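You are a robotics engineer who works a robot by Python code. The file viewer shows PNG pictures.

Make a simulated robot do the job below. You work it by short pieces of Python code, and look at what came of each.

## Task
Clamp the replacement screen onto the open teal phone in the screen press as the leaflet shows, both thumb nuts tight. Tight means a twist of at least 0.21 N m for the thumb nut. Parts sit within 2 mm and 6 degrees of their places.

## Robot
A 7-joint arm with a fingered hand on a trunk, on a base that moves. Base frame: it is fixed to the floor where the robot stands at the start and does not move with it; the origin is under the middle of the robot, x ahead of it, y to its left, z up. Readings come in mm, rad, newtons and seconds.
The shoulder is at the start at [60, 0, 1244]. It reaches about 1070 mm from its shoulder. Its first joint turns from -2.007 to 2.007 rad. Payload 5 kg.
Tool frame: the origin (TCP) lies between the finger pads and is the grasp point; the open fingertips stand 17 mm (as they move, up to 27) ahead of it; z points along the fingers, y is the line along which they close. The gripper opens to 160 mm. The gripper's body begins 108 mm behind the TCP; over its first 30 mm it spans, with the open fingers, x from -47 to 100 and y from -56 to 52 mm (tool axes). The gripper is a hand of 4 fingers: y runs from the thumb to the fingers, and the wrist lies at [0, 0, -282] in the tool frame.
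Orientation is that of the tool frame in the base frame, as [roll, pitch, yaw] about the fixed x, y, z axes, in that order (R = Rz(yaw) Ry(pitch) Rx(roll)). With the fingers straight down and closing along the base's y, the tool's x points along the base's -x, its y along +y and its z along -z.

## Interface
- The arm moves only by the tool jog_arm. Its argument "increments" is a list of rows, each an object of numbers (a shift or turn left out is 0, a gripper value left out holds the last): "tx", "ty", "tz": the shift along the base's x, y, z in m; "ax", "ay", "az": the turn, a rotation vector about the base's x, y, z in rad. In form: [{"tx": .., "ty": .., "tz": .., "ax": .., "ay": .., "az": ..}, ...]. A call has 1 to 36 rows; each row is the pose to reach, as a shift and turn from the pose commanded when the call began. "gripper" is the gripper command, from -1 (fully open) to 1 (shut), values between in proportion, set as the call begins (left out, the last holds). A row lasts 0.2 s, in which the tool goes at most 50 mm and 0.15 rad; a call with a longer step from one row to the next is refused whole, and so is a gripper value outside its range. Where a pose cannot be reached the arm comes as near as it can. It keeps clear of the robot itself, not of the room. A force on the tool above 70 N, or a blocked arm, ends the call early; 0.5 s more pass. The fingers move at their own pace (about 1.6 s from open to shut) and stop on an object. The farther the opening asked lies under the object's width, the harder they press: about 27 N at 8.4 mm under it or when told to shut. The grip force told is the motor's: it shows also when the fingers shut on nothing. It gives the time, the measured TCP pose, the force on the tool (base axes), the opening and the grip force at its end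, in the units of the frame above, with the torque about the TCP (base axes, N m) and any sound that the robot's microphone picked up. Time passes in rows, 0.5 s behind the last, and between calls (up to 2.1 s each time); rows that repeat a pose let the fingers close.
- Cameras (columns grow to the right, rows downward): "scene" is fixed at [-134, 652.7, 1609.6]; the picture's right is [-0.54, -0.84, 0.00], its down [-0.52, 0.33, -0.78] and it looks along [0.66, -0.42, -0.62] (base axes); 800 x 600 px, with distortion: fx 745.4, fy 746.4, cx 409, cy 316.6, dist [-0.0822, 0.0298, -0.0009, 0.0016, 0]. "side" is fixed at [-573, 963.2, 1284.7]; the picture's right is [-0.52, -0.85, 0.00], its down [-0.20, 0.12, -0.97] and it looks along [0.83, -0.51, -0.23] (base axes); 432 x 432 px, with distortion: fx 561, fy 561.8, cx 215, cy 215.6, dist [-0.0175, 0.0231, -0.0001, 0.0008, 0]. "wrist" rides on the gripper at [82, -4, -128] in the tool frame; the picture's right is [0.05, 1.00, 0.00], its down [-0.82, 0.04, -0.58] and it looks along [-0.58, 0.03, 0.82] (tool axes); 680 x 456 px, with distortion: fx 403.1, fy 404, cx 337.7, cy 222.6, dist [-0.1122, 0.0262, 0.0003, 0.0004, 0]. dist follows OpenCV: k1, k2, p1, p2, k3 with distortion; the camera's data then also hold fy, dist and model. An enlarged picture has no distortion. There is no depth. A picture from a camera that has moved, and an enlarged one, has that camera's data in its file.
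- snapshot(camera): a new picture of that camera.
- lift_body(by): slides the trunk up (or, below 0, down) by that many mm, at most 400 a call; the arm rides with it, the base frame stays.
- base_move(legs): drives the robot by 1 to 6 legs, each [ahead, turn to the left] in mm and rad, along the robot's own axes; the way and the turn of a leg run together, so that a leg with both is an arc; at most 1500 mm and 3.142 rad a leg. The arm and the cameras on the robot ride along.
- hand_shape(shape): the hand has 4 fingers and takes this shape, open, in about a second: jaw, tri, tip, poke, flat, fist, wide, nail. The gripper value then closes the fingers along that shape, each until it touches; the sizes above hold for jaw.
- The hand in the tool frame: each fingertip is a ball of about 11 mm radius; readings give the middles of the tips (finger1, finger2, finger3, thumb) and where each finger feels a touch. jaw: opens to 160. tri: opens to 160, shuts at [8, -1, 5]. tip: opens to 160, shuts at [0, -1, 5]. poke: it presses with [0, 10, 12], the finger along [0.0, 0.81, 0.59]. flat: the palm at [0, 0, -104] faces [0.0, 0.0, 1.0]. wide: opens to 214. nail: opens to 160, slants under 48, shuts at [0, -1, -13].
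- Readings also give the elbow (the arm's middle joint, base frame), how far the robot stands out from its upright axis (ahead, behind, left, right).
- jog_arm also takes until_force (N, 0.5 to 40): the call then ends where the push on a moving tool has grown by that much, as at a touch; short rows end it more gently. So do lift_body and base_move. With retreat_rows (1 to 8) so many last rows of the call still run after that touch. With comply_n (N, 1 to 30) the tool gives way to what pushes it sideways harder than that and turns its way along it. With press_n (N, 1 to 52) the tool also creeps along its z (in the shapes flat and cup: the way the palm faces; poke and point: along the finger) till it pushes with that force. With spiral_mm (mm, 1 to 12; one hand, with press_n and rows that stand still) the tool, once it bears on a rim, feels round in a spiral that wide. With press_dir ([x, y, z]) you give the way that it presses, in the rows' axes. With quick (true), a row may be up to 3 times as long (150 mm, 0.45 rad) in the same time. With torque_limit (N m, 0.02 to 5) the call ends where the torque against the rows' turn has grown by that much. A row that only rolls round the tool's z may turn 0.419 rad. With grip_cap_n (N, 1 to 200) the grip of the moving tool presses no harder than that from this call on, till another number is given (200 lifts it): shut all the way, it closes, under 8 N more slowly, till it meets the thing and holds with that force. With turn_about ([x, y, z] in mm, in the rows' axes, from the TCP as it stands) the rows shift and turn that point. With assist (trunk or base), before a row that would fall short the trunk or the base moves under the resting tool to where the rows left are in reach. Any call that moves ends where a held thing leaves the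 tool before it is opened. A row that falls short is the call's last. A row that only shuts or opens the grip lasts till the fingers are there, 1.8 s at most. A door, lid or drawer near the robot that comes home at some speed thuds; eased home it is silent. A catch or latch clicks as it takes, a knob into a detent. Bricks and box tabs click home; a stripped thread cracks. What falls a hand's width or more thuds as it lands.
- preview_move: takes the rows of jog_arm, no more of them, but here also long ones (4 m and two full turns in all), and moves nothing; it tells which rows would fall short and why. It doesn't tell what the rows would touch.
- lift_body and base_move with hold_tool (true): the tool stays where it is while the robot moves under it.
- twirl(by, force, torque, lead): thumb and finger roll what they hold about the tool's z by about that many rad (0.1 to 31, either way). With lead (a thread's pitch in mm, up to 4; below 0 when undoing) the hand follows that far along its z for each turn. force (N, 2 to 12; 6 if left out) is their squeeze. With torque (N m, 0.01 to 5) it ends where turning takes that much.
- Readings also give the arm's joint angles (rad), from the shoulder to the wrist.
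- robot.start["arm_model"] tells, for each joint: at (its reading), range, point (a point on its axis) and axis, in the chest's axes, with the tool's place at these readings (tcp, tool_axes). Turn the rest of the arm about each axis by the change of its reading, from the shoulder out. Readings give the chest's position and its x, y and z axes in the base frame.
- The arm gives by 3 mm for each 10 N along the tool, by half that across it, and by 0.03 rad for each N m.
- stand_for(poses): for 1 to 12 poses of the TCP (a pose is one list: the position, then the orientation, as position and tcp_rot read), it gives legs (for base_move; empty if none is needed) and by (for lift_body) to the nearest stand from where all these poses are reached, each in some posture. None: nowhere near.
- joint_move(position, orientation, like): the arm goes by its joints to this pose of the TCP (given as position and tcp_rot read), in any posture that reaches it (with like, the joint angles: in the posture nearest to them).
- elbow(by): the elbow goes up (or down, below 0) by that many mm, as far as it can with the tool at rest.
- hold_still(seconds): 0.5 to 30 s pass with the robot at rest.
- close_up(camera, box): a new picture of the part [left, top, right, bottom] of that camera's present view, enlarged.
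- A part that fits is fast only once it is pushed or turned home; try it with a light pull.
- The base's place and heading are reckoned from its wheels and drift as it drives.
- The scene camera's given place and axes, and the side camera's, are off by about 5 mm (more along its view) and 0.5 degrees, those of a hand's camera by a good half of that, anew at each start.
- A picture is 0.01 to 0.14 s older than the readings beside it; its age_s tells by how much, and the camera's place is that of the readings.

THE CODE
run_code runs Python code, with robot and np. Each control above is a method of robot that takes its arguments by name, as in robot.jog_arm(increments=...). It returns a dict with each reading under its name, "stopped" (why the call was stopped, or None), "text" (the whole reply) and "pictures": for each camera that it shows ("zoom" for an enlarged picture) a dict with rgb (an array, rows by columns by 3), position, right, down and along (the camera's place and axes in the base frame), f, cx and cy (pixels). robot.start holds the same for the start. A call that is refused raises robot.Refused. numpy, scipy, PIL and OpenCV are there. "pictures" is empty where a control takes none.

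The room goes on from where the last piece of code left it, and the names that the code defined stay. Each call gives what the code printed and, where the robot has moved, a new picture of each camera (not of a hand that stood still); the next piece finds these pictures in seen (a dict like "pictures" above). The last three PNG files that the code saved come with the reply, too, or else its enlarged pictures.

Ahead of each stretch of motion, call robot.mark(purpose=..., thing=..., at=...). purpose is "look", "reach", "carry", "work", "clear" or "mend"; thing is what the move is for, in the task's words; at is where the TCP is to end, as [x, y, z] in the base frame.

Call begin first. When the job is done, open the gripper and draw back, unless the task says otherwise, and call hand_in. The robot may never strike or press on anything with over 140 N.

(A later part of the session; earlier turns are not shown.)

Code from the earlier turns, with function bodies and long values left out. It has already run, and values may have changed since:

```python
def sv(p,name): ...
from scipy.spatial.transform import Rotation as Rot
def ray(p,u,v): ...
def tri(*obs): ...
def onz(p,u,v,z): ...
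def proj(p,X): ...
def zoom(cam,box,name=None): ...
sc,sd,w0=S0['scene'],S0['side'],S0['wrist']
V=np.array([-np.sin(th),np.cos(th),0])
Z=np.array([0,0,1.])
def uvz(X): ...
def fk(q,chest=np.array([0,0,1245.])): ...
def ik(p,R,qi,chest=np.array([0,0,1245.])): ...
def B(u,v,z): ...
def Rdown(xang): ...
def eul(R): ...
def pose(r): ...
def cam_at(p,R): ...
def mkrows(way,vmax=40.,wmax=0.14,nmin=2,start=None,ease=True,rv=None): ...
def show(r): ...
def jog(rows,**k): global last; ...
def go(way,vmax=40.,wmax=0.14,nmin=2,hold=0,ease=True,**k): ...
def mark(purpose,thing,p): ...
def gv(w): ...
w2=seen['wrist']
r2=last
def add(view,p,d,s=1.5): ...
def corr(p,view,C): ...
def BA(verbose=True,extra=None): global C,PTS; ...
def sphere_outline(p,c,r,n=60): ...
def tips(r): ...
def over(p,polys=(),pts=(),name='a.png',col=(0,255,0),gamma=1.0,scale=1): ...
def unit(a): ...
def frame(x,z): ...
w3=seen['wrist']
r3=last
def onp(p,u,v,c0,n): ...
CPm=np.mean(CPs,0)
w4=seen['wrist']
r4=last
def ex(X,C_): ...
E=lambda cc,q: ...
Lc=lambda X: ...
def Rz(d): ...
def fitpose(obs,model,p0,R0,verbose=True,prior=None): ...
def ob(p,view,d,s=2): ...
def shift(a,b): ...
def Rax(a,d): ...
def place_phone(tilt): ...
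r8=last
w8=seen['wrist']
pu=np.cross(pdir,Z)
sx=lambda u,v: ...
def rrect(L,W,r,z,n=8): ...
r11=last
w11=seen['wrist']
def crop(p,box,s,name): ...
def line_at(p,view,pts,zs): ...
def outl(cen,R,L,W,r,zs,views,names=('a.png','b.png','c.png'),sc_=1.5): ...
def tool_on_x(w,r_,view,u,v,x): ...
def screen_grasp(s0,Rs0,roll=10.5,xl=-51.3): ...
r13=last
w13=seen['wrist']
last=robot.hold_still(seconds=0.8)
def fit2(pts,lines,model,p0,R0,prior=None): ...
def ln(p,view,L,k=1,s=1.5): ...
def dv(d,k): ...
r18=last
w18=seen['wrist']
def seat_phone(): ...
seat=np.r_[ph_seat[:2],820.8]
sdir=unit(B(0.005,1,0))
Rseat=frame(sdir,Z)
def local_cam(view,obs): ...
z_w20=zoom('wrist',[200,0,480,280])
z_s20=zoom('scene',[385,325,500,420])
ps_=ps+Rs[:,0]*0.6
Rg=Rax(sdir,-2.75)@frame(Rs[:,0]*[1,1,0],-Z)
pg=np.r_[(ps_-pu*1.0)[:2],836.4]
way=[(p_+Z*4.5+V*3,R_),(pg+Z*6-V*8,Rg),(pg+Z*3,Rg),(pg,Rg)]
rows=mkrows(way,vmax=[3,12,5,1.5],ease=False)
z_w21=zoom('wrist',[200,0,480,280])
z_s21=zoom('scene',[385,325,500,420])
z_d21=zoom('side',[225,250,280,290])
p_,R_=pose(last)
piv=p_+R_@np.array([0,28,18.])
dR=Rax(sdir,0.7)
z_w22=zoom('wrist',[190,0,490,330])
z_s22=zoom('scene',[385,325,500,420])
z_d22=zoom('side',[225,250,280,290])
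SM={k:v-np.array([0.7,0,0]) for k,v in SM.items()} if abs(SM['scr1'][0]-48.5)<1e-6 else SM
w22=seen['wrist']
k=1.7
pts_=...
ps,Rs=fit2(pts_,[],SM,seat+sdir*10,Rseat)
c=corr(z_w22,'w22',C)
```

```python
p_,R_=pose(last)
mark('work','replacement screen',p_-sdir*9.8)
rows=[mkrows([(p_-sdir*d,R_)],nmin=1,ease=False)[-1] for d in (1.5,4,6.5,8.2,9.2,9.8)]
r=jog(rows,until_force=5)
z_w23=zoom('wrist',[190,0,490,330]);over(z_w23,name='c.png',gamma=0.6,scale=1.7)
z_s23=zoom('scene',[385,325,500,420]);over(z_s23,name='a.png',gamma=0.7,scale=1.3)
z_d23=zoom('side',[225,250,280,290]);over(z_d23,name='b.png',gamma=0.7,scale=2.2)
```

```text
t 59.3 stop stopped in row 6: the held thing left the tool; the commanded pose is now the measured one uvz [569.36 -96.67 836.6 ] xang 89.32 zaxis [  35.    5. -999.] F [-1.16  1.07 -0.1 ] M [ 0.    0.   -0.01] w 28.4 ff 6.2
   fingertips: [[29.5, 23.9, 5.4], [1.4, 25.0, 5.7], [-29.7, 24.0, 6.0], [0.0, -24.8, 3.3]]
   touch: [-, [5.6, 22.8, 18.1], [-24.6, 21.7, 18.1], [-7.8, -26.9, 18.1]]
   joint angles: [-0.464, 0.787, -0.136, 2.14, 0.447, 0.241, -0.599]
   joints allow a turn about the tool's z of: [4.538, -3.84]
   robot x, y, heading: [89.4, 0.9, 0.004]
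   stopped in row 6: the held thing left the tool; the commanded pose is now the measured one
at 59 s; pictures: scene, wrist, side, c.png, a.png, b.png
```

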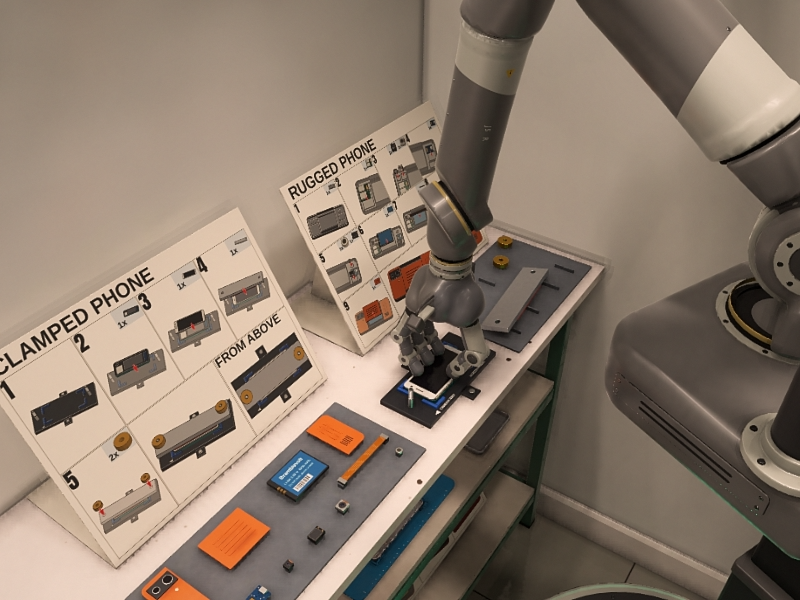

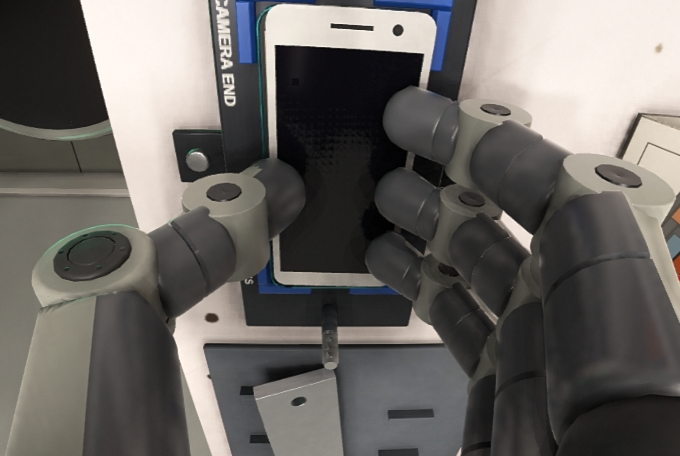

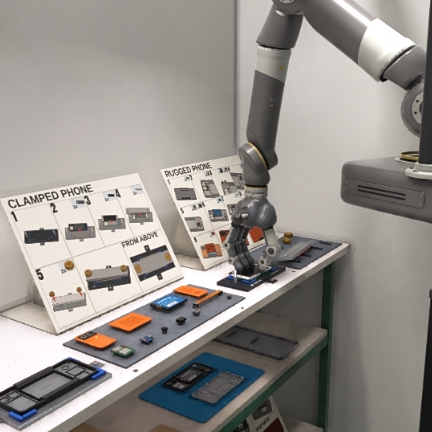

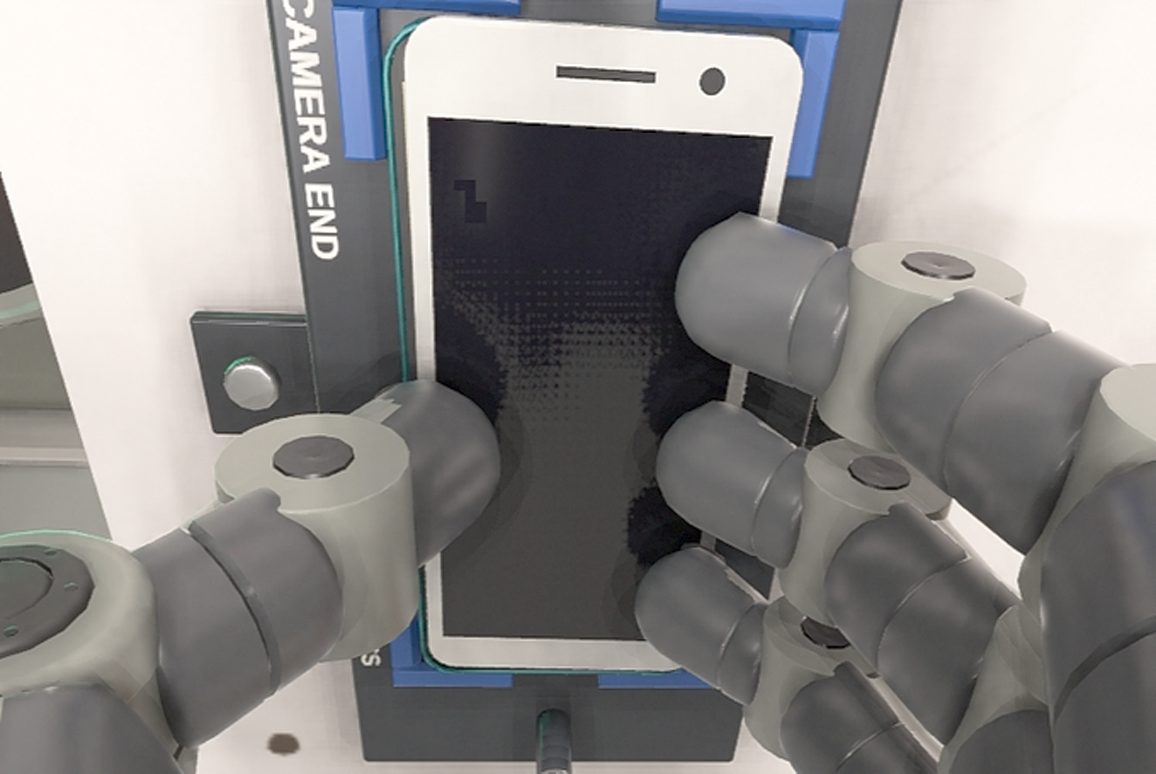

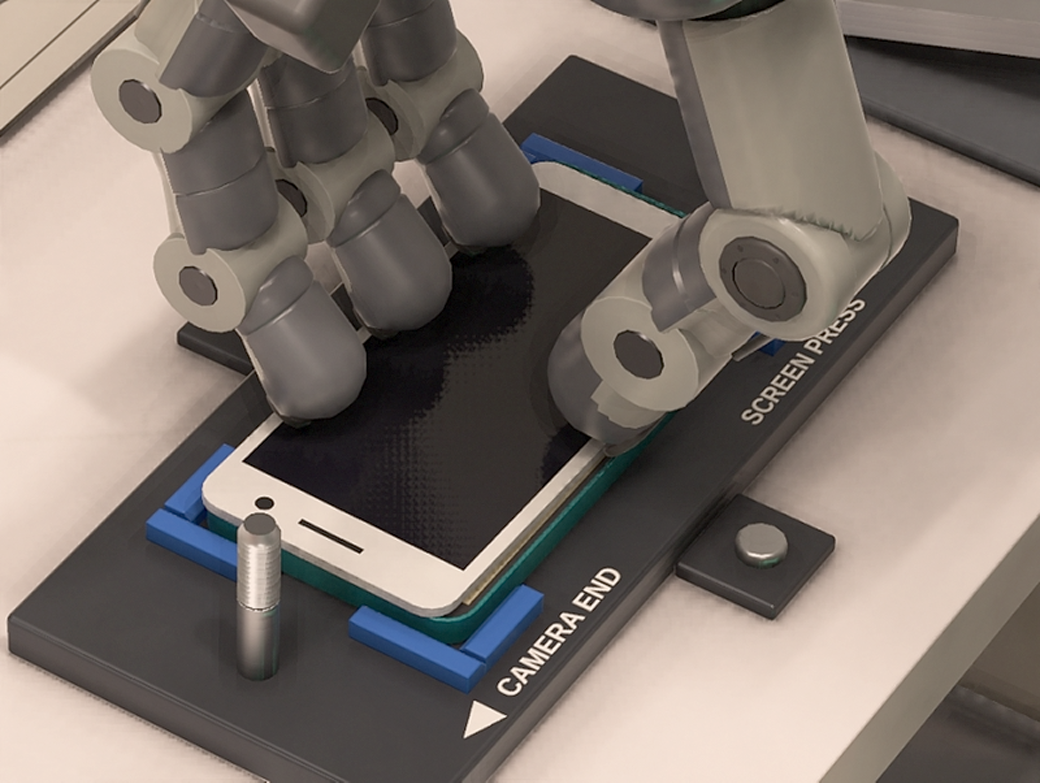

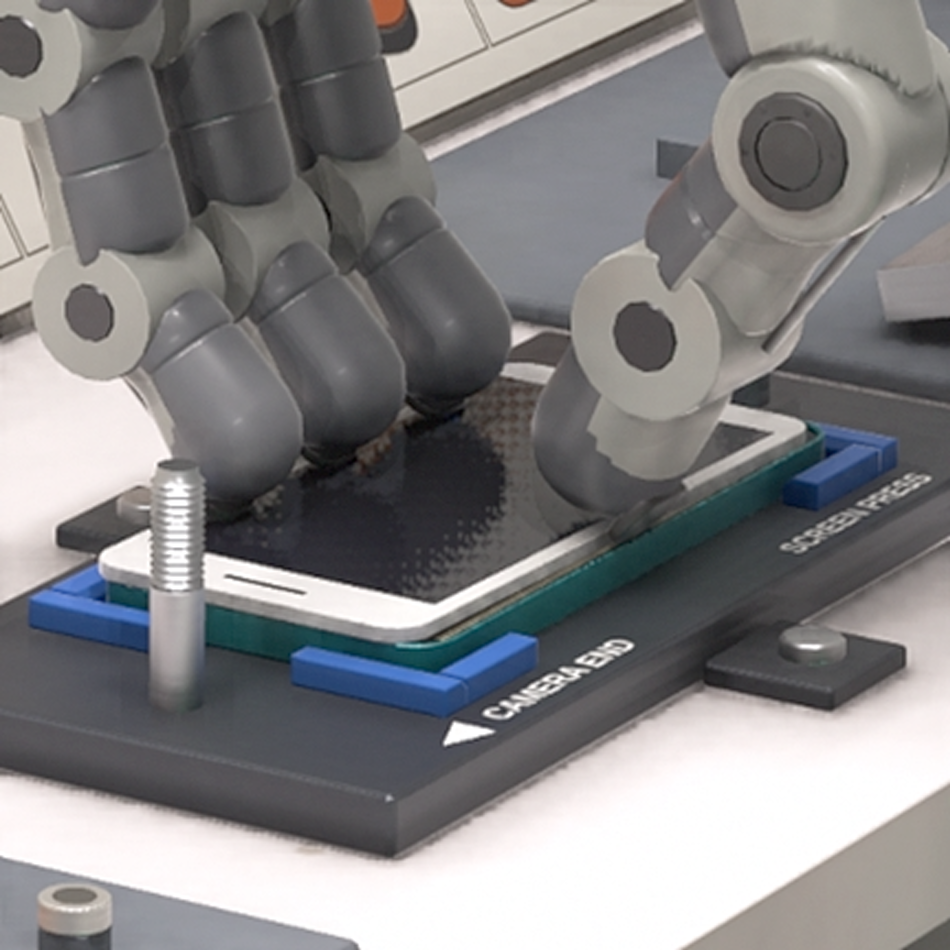

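```python
w23=seen['wrist']
local_cam('w23',[(z_w23,'scrN',250/k,385/k,1),(z_w23,'bkRN',394/k,686/k,1),(z_w23,'pl2',363/k,761/k,1.5),(z_w23,'pl1',738/k,762/k,1.5),(w23,'studR',331,364.5,.7)])
pts_=ob(z_w23,'w23',dv(dict(scr2=(428,117),scr1=(773,138),scr3=(442,636),fcam=(712,81)),k),1)+ob(z_s23,'scene',dv(dict(scr1=(243,462),scr2=(463,570),fcam=(264,503)),1.3),1.5)+ob(z_d23,'side',dv(dict(scr2=(433,603)),2.2),1)
ps,Rs=fit2(pts_,[],SM,seat,Rseat)
print(uvz(ps),uvz(ps-seat),uvz(Rs.T)*1000)
print(uvz(ps+np.array([[60,28,0],[60,-28,0],[-60,28,0],[-60,-28,0]])@Rs.T))
c=corr(z_w23,'w23',C)
print('near rim out/in',[uvz(onz(c,u/k,v/k,817.65)) for u,v in((384,100),(391,100),(401,370),(406,370),(420,600))],'screen edge',uvz(onp(c,405/k,100/k,ps,Rs[:,2])))
print('end',uvz(onp(c,550/k,668/k,ps,Rs[:,2])),uvz(onz(c,550/k,674/k,817.65)))
p_,R_=pose(last)
for t in [[5.6, 22.8, 18.1], [-24.6, 21.7, 18.1], [-7.8, -26.9, 18.1]]+last['fingertips']: print((p_+R_@np.array(t)-ps)@Rs)
```

```text
w23 [-0.55 -0.18 -0.09] [ 0.    0.03 -0.04] [-0.1 -0.4  0.7 -0.2  0.1 -0.6 -2.1 -0.6  0.1  1.3]
res [ 0.  -0.5 -0.3 -1.1 -0.   0.1  1.1  0.9  0.1  0.2  0.5 -0.6  0.7 -0.3  0.2  0.5]
[573.6  -96.09 819.4 ] [ 1.96  1.09 -1.4 ] [[  26.65  999.61    8.15]
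 [-999.61   26.58    8.66]
 [   8.44   -8.38  999.93]]
[[ 547.21  -35.37  820.13]
 [ 603.19  -36.86  819.65]
 [ 544.01 -155.33  819.15]
 [ 599.99 -156.82  818.67]]
near rim out/in [array([543.61, -46.18, 817.65]), array([544.6 , -46.15, 817.65]), array([543.01, -88.26, 817.65]), array([543.85, -88.24, 817.65]), array([ 543.19, -138.88,  817.65])] screen edge [546.89 -45.64 820.05]
end [ 569.75 -156.51  818.93] [ 569.84 -159.54  817.65]
[  5.35 -19.11   0.05]
[-24.87 -18.45   0.1 ]
[-8.79 30.34 -2.05]
[ 29.29 -19.31  12.71]
[  1.21 -20.83  12.54]
[-29.9 -20.3  12.3]
[-0.92 29.   12.8 ]
at 59 s; pictures: none, as the robot has not moved
```

```python
p_,R_=pose(last)
Rp=frame(sdir,-Z)
pp0=B(567.5,-99,832.3)
mark('mend','replacement screen',B(561,-101,832.3))
rows=[mkrows([(q,Rr)],nmin=1,ease=False)[-1] for q,Rr in ((p_+Z*3,R_),(p_+Z*4,R_),(pp0+Z*7,Rp),(pp0+Z*4,Rp),(pp0+Z*1.5,Rp),(pp0,Rp))]
r=jog(rows,gripper=gv(72),until_force=3)
print(uvz(tips(last)))
z_w24=zoom('wrist',[190,0,490,330]);over(z_w24,name='c.png',gamma=0.6,scale=1.7)
z_s24=zoom('scene',[385,325,500,420]);over(z_s24,name='a.png',gamma=0.7,scale=1.3)
z_d24=zoom('side',[225,250,280,290]);over(z_d24,name='b.png',gamma=0.7,scale=2.2)
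```

```text
t 60.8 stop None uvz [570.3  -97.75 832.3 ] xang 89.78 zaxis [    3.    -3. -1000.] F [ 0.23 -0.21  0.  ] M [ 0.01  0.01 -0.01] w 71.5 ff 0.0
   fingertips: [[30.1, 46.0, 6.3], [0.1, 46.5, 7.0], [-29.9, 45.6, 7.1], [-0.7, -47.9, 4.1]]
   joint angles: [-0.494, 0.808, -0.169, 2.112, 0.417, 0.295, -0.593]
   joints allow a turn about the tool's z of: [4.538, -3.665]
   robot x, y, heading: [89.3, 0.9, 0.004]
[[ 616.44  -67.85  826.03]
 [ 616.82  -97.85  825.42]
 [ 615.8  -127.85  825.41]
 [ 522.41  -98.27  828.08]]
at 61 s; pictures: scene, wrist, side, c.png, a.png, b.png
```

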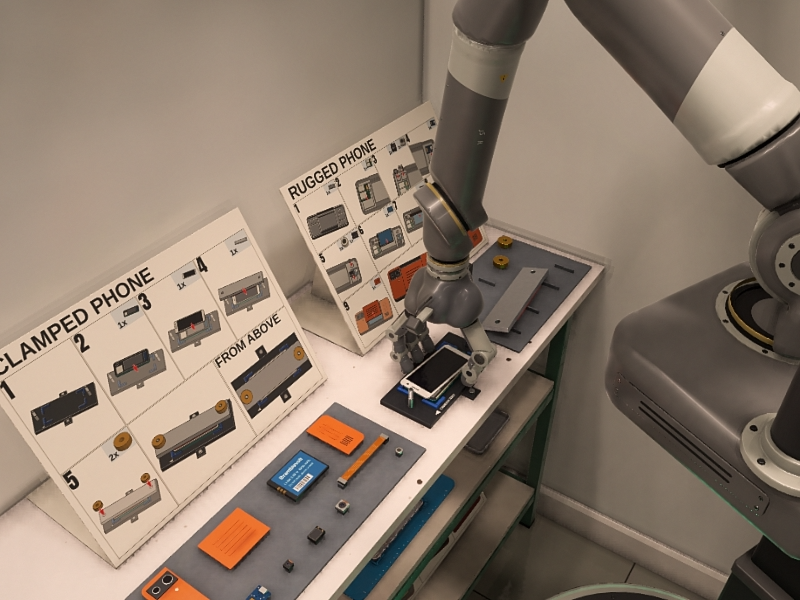

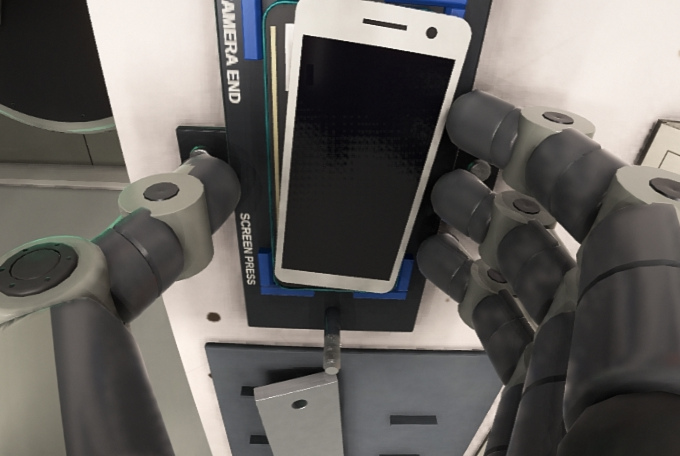

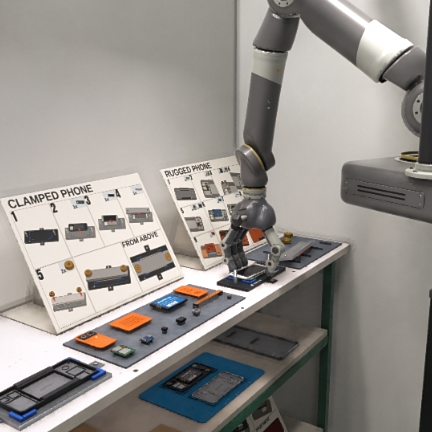

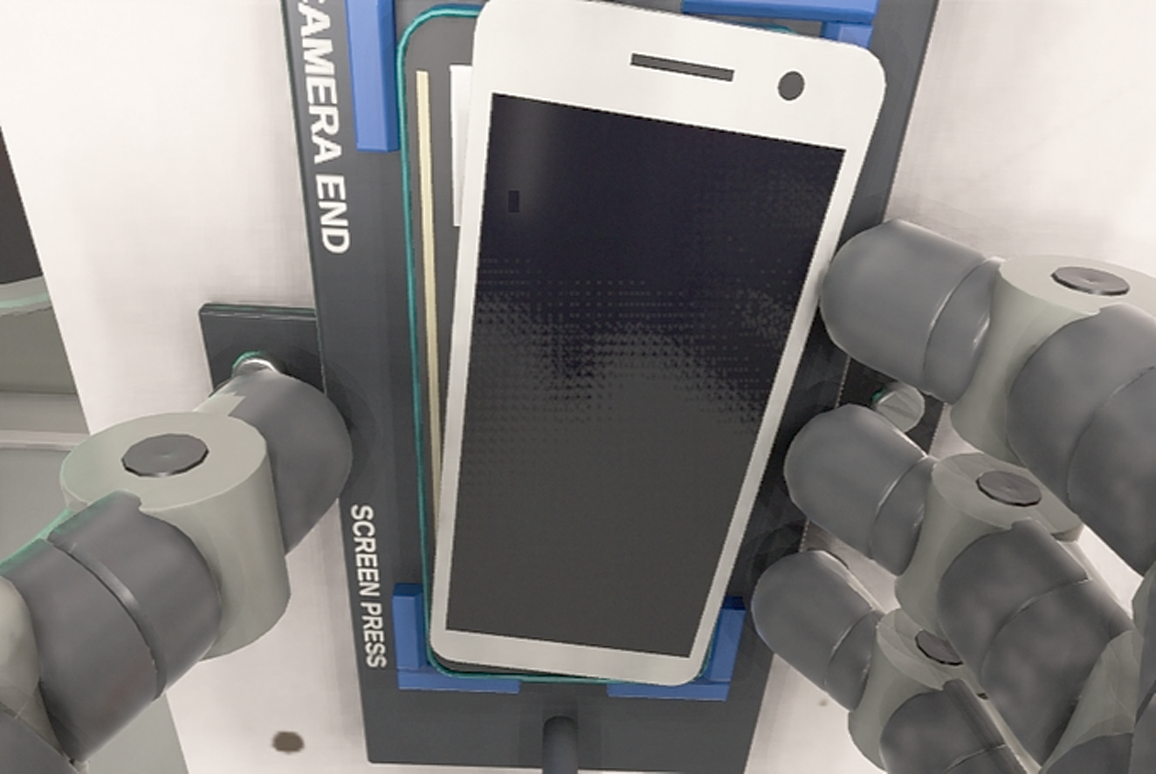

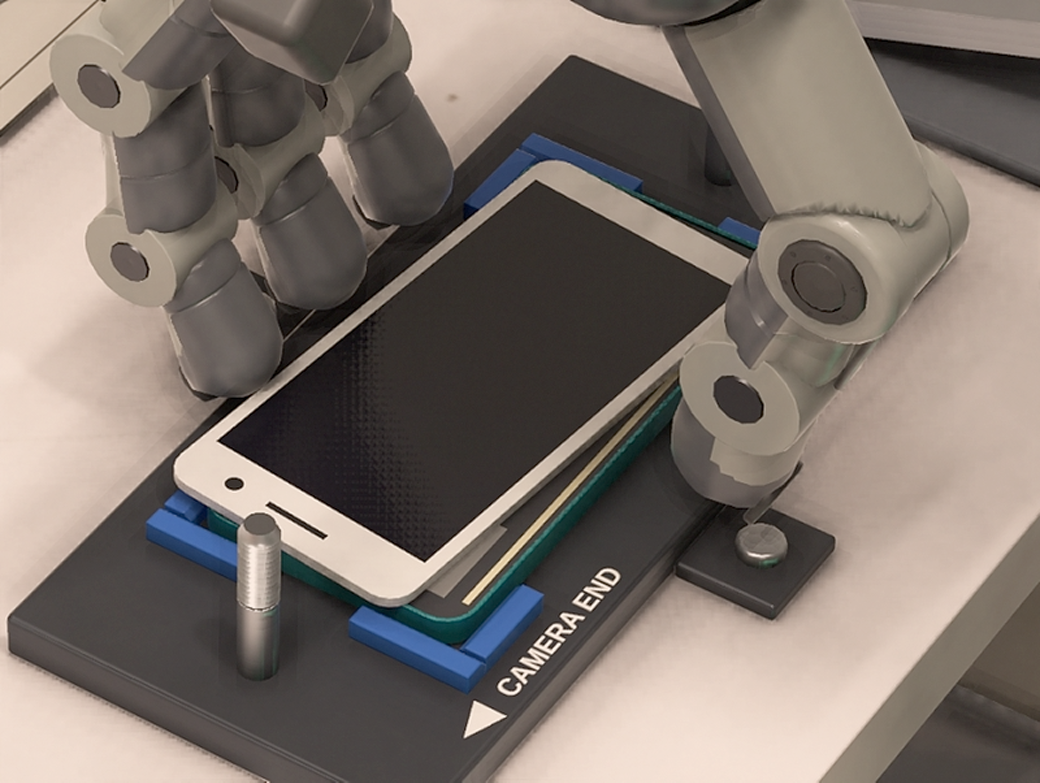

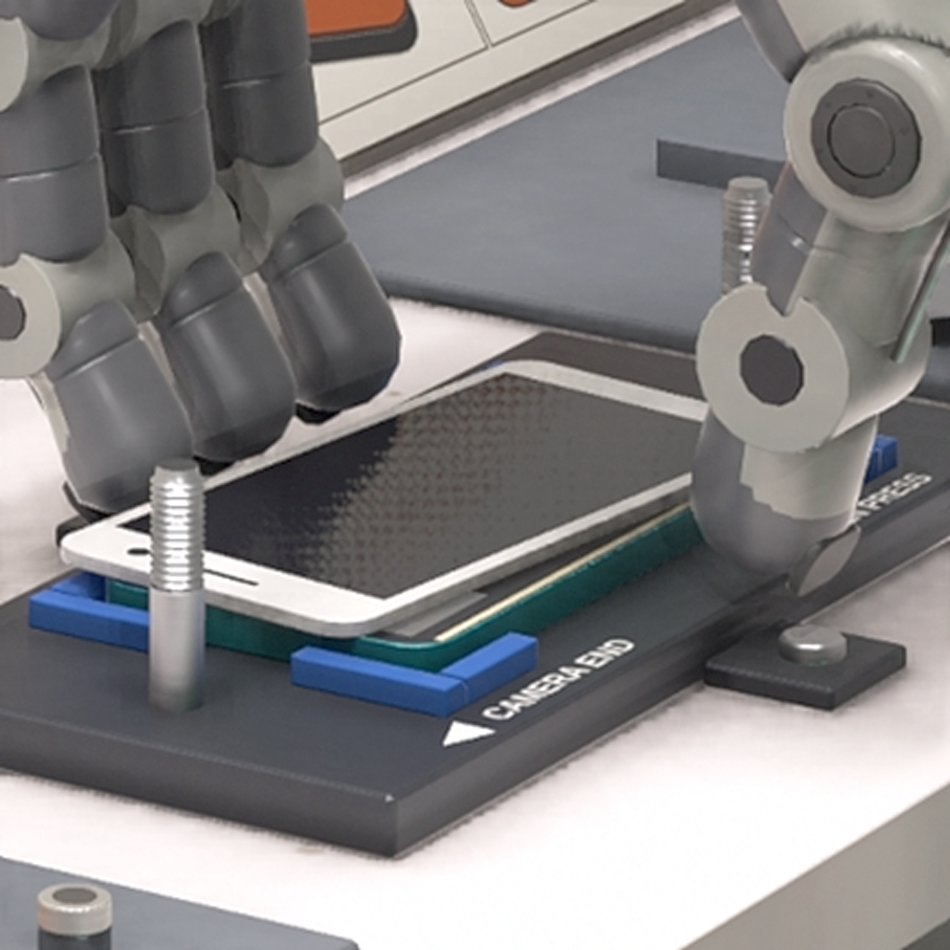

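```python
w24=seen['wrist']
local_cam('w24',[(z_w24,'bkRN',399/k,688/k,1),(z_w24,'bkRF',727/k,699/k,1),(z_w24,'pl2',368/k,762/k,1.5),(z_w24,'pl1',743/k,772/k,2),(w24,'studR',332,370.5,.7)])
pts_=ob(z_w24,'w24',dv(dict(scr2=(493,93),scr1=(846,150),scr3=(446,630),scr4=(690,658),fcam=(791,85)),k),1)+ob(z_s24,'scene',dv(dict(scr1=(218,441),scr2=(425,561),fcam=(234,484),scr4=(535,182)),1.3),1.5)+ob(z_d24,'side',dv(dict(scr2=(385,600)),2.2),1)
ps,Rs=fit2(pts_,[],SM,seat,Rseat)
print(uvz(ps),uvz(ps-seat),uvz(Rs.T)*1000)
print(uvz(ps+np.array([[60,28,0],[60,-28,0],[-60,28,0],[-60,-28,0]])@Rs.T))
def tcp_from_cam(w,view):
    """TCP pose in the fitted world, from the hand camera"""
    M=np.stack([w['right'],w['down'],w['along']],1);pos=np.array(w['position'])
    if view in C: pos=pos+C[view][:3];M=Rot.from_rotvec(C[view][3:]).as_matrix()@M
    R=M@CRm.T;return pos-R@CPm,R
Rl=[]
for r_,w_ in ((robot.start,w0),(r2,w2),(r3,w3),(r4,w4),(r8,w8),(r11,w11),(r13,w13),(r18,w18),(last,w24)):
    p_,R_=pose(r_);Rl.append((R_.T@(w_['position']-p_),R_.T@np.stack([w_['right'],w_['down'],w_['along']],1)))
CPm=np.mean([a for a,b in Rl],0);CRm=Rot.from_matrix([b for a,b in Rl]).mean().as_matrix();print(CPm,np.std([a for a,b in Rl],0))
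pc_,Rc_=tcp_from_cam(w24,'w24');print(uvz(pc_),uvz(pose(last)[0]))
print((pc_+np.array(last['fingertips'])@Rc_.T-ps)@Rs, uvz(pc_+np.array(last['fingertips'])@Rc_.T))
```

```text
w24 [-0.98 -1.35  0.38] [-0.06  0.02 -0.07] [ 0.6  0.2 -0.7  0.5 -0.4 -0.6 -0.4  0.6 -0.5 -0. ]
res [-0.7 -0.1 -0.3 -0.5 -0.1 -0.2 -0.2 -0.6  0.4  1.4 -0.7  0.6  0.1  0.6  0.2 -0.2 -0.4 -0.9 -0.6 -0.4]
[576.85 -94.82 820.17] [ 5.2   2.36 -0.63] [[  97.05  995.25    8.15]
 [-995.22   97.13  -10.27]
 [ -11.01   -7.12  999.91]]
[[ 554.8   -32.39  820.37]
 [ 610.54  -37.82  820.95]
 [ 543.16 -151.82  819.39]
 [ 598.89 -157.25  819.97]]
[  81.5    -4.21 -126.4 ] [0.84 0.65 0.63]
[569.34 -98.29 831.64] [570.3  -97.75 832.3 ]
[[ 30.1  -35.92   4.53]
 [  0.27 -39.22   4.17]
 [-29.68 -41.13   4.42]
 [ -9.32  54.67   7.89]] [[ 615.46  -68.38  825.32]
 [ 615.86  -98.39  824.75]
 [ 614.85 -128.38  824.77]
 [ 521.45  -98.84  827.43]]
at 61 s; pictures: none, as the robot has not moved
```

```python
p_,R_=pose(last)
rows=[mkrows([(p_-pu*d-sdir*e+Z*1.1,R_)],nmin=1,ease=False)[-1] for d,e in ((1,0.3),(3,1.2),(5,2.1),(6.5,2.8),(7.6,3.3),(8.4,3.6),(9.0,3.8))]
r=jog(rows,until_force=2.5)
print(uvz(tips(last)))
z_w25=zoom('wrist',[190,0,490,330]);over(z_w25,name='c.png',gamma=0.6,scale=1.7)
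z_s25=zoom('scene',[385,325,500,420]);over(z_s25,name='a.png',gamma=0.7,scale=1.3)
z_d25=zoom('side',[225,250,280,290]);over(z_d25,name='b.png',gamma=0.7,scale=2.2)
```

```text
t 62.3 stop None uvz [ 560.23 -102.31  832.4 ] xang 89.78 zaxis [    5.    -3. -1000.] F [-0.02  0.45 -0.4 ] M [0.01 0.   0.02] w 71.5 ff 0.0
   fingertips: [[30.1, 46.0, 6.3], [0.1, 46.5, 7.0], [-29.9, 45.6, 7.1], [-0.7, -47.9, 4.1]]
   joint angles: [-0.475, 0.796, -0.157, 2.14, 0.421, 0.272, -0.6]
   joints allow a turn about the tool's z of: [4.538, -3.665]
   robot x, y, heading: [89.3, 0.9, 0.004]
[[ 606.38  -72.41  826.22]
 [ 606.77 -102.41  825.61]
 [ 605.75 -132.41  825.6 ]
 [ 512.35 -102.83  828.08]]
at 62 s; pictures: scene, wrist, side, c.png, a.png, b.png
```

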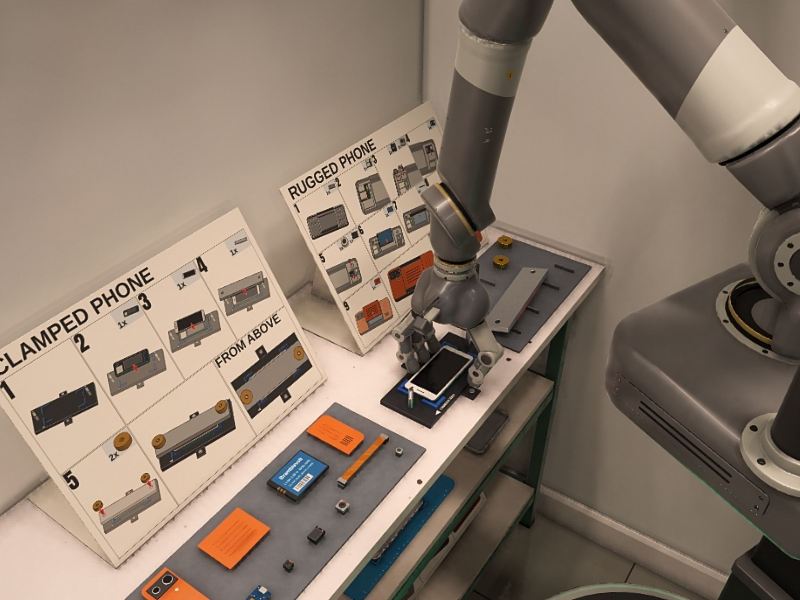

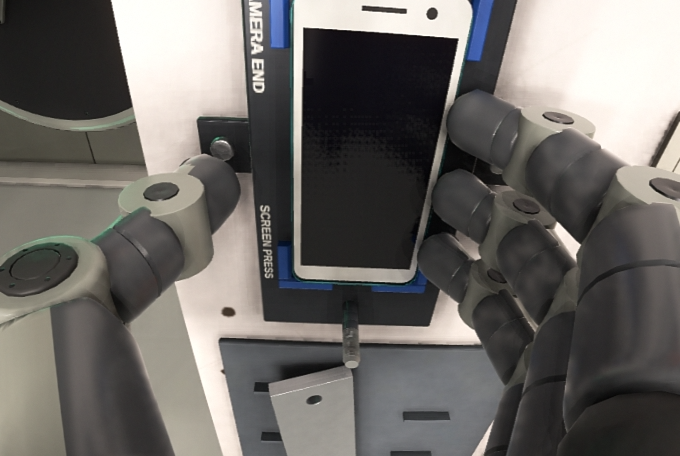

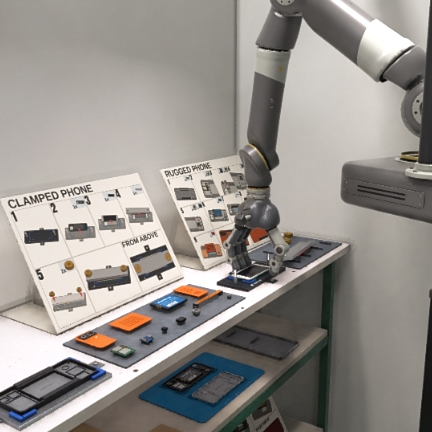

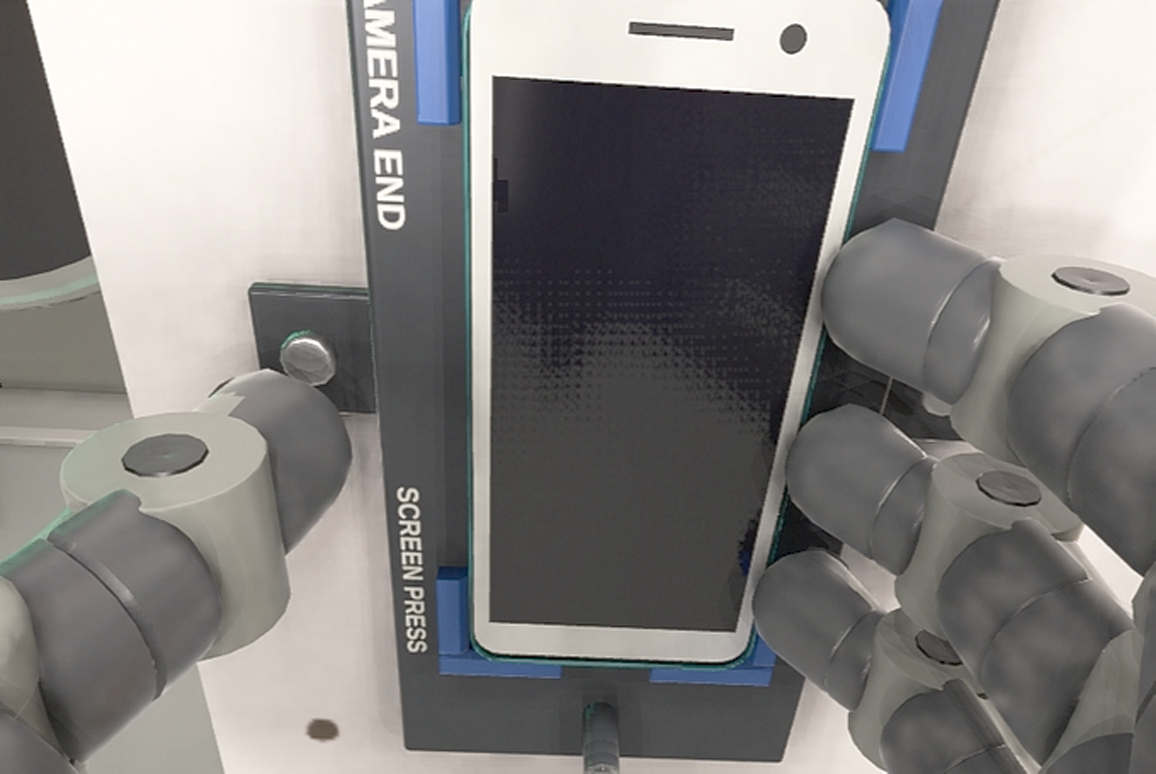

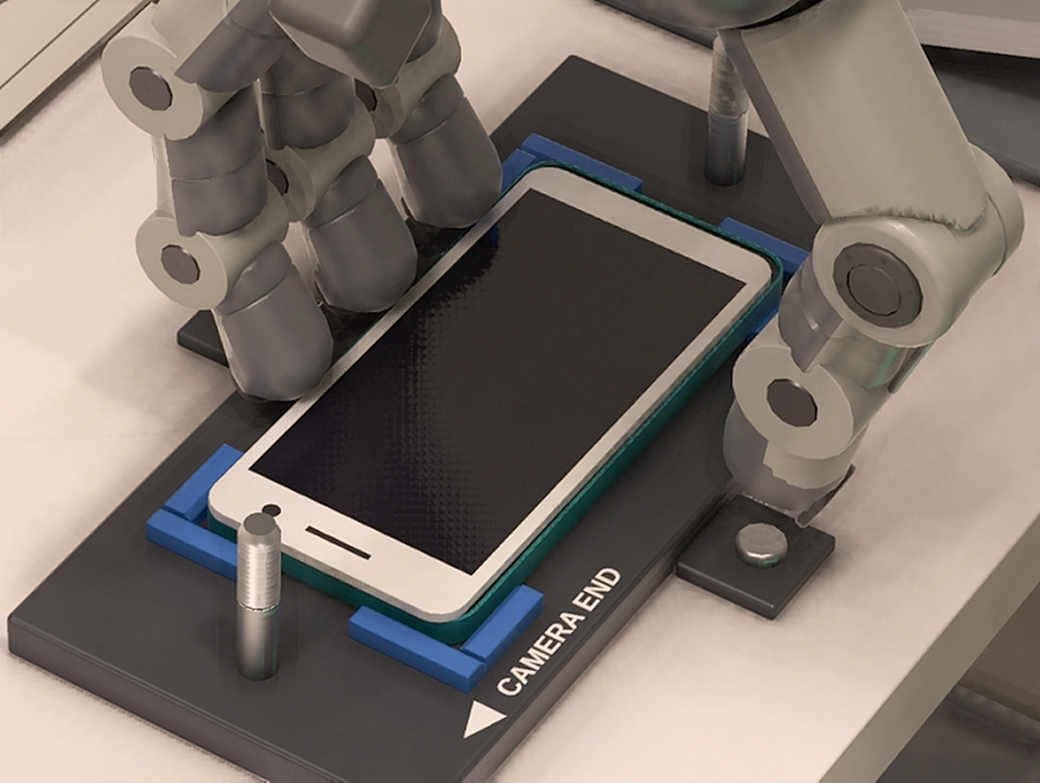

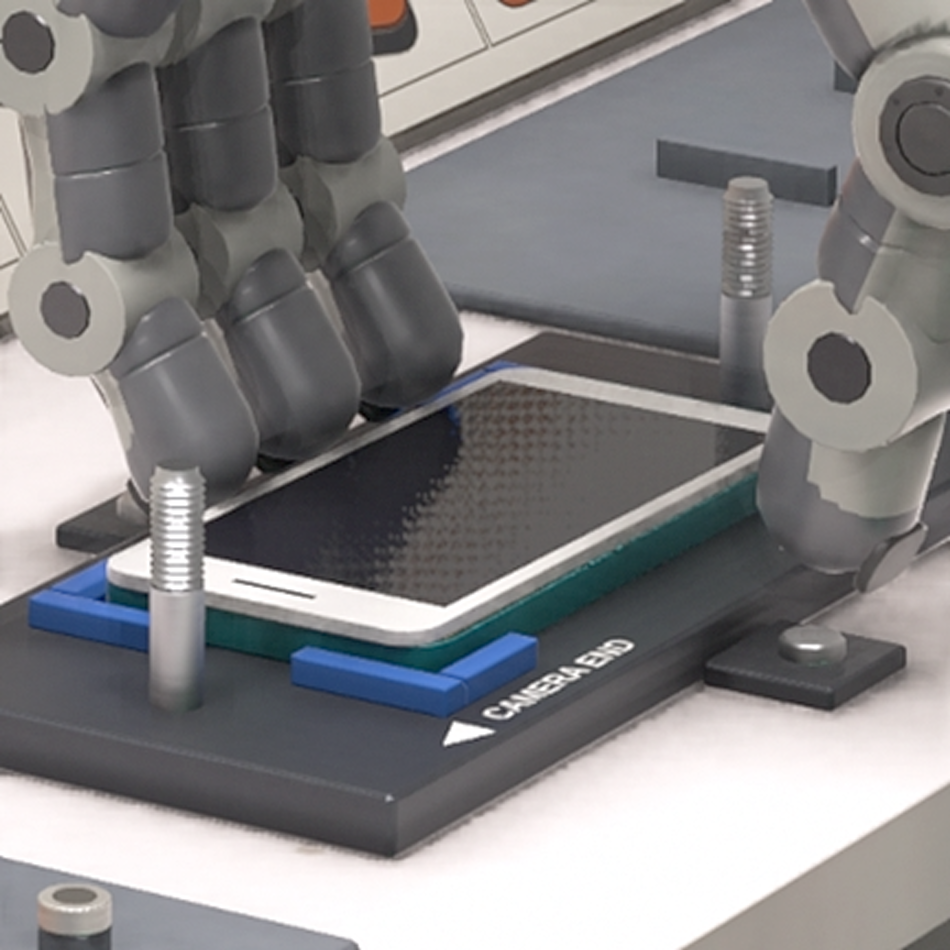

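```python
w25=seen['wrist']
local_cam('w25',[(z_w25,'bkRN',440/k,674/k,1),(z_w25,'bkRF',769/k,686/k,1),(z_w25,'pl2',406/k,749/k,1.5),(z_w25,'pl1',781/k,761/k,2),(z_w25,'scrN',306/k,361/k,1),(w25,'studR',351.5,364,.7)])
pts_=ob(z_w25,'w25',dv(dict(scr2=(492,76),scr1=(854,99),scr3=(489,622),scr4=(736,632),fcam=(793,38)),k),1)+ob(z_s25,'scene',dv(dict(scr1=(248,470),scr2=(472,575),scr3=(745,284),scr4=(530,189)),1.3),1.5)+ob(z_d25,'side',dv(dict(scr2=(444,606),scr4=(499,381)),2.2),1)
ps,Rs=fit2(pts_,[],SM,seat,Rseat)
print(uvz(ps),uvz(ps-seat),uvz(Rs.T)*1000)
print(uvz(ps+np.array([[60,28,0],[60,-28,0],[-60,28,0],[-60,-28,0]])@Rs.T))
za=zoom('scene',[400,378,450,412],'a.png');zb_=zoom('wrist',[285,235,435,300],'b.png');zc_=zoom('side',[228,268,268,288]);over(zc_,name='c.png',scale=2.2)
```

```text
w25 [-0.14 -0.68 -0.25] [-0.02  0.01 -0.05] [ 0.4  0.1 -0.8 -0.3 -1.  -0.2 -0.5  0.2  0.8  0.1 -0.1  0.3]
res [-0.3 -0.2 -0.7 -0.4 -0.2 -0.3 -0.6 -0.6 -0.   1.3 -0.2 -0.2 -0.4 -0.   0.4 -0.2 -0.4  0.  -0.6  0.  -1.  -0.6]
[572.2  -94.73 819.78] [ 0.56  2.45 -1.02] [[  11.18  999.88   10.82]
 [-999.93   11.14    3.69]
 [   3.57  -10.86  999.93]]
[[ 544.88  -34.43  820.54]
 [ 600.87  -35.05  820.33]
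 [ 543.53 -154.41  819.24]
 [ 599.53 -155.04  819.03]]
at 62 s; pictures: a.png, b.png, c.png
```

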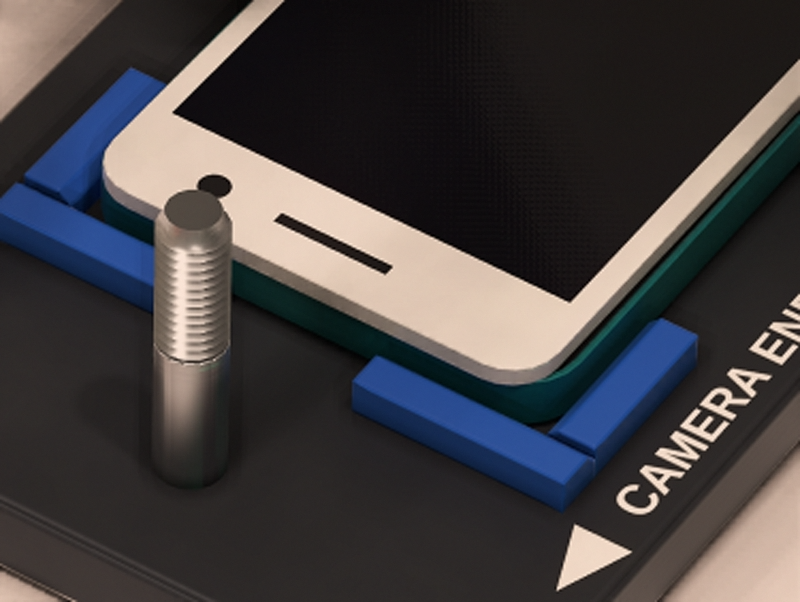

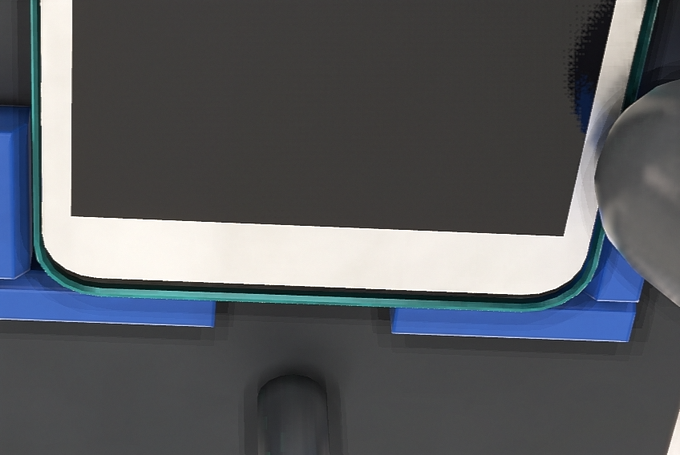

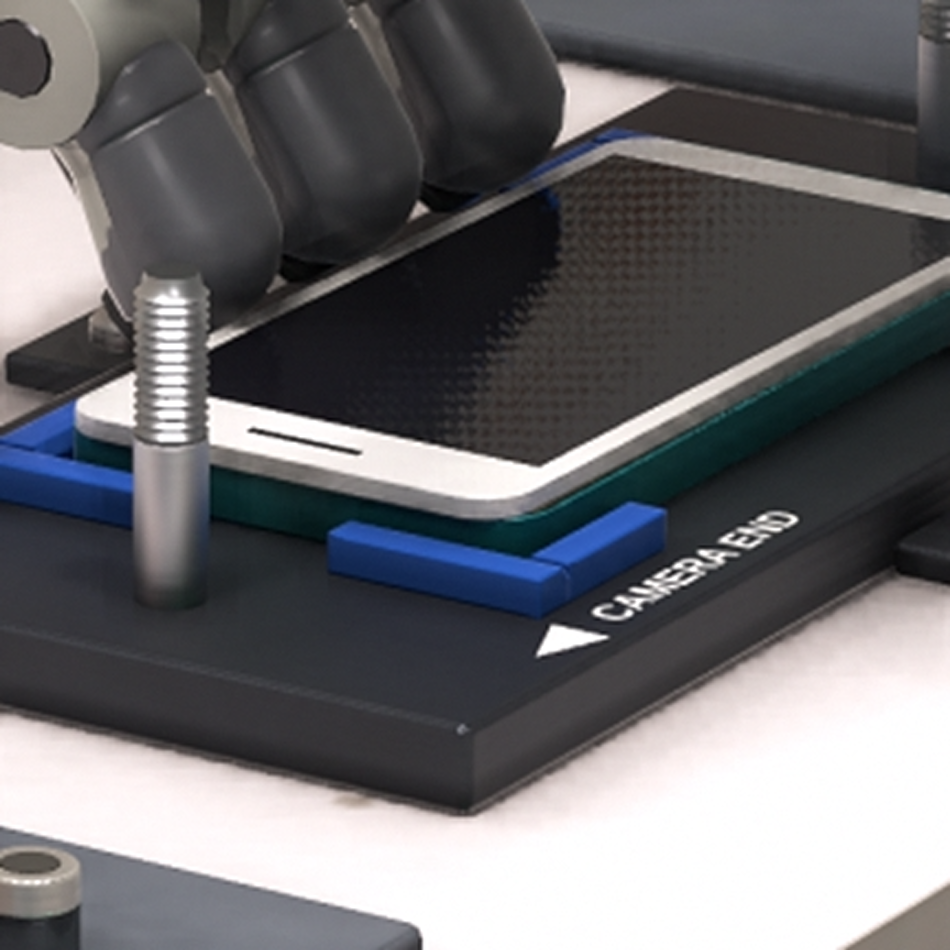

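```python
p_,R_=pose(last)
rows=[mkrows([(p_-pu*d-sdir*e-Z*h,R_)],nmin=1,ease=False)[-1] for d,e,h in ((0.7,0.2,0.1),(1.1,0.8,0.3),(1.3,1.8,0.4),(1.4,2.8,0.5),(1.4,3.6,0.5))]
r=jog(rows,until_force=4)
z_w26=zoom('wrist',[190,0,490,330]);
z_s26=zoom('scene',[385,325,500,420]);over(z_s26,name='a.png',gamma=0.7,scale=1.3)
zb_=zoom('wrist',[285,235,435,300],'b.png');zc_=zoom('side',[228,268,268,288]);over(zc_,name='c.png',scale=2.2)
```

```text
t 63.8 stop stopped in row 5: the force on the tool changed by as much as was asked; the commanded pose now lies on the row's line, as far along as the tool got uvz [ 557.88 -102.89  832.9 ] xang 90.12 zaxis [    3.    -2. -1000.] F [0.29 0.64 0.2 ] M [ 0.   -0.03  0.07] w 71.6 ff 0.2
   fingertips: [[30.2, 46.7, 5.6], [0.1, 46.5, 7.0], [-30.4, 46.4, 6.4], [-0.7, -47.9, 4.1]]
   touch: [-, -, [-36.6, 46.8, 18.9], -]
   joint angles: [-0.466, 0.794, -0.152, 2.143, 0.419, 0.267, -0.607]
   joints allow a turn about the tool's z of: [4.538, -3.84]
   robot x, y, heading: [89.3, 0.9, 0.004]
   stopped in row 5: the force on the tool changed by as much as was asked; the commanded pose now lies on the row's line, as far along as the tool got
at 64 s; pictures: scene, wrist, side, a.png, b.png, c.png
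```

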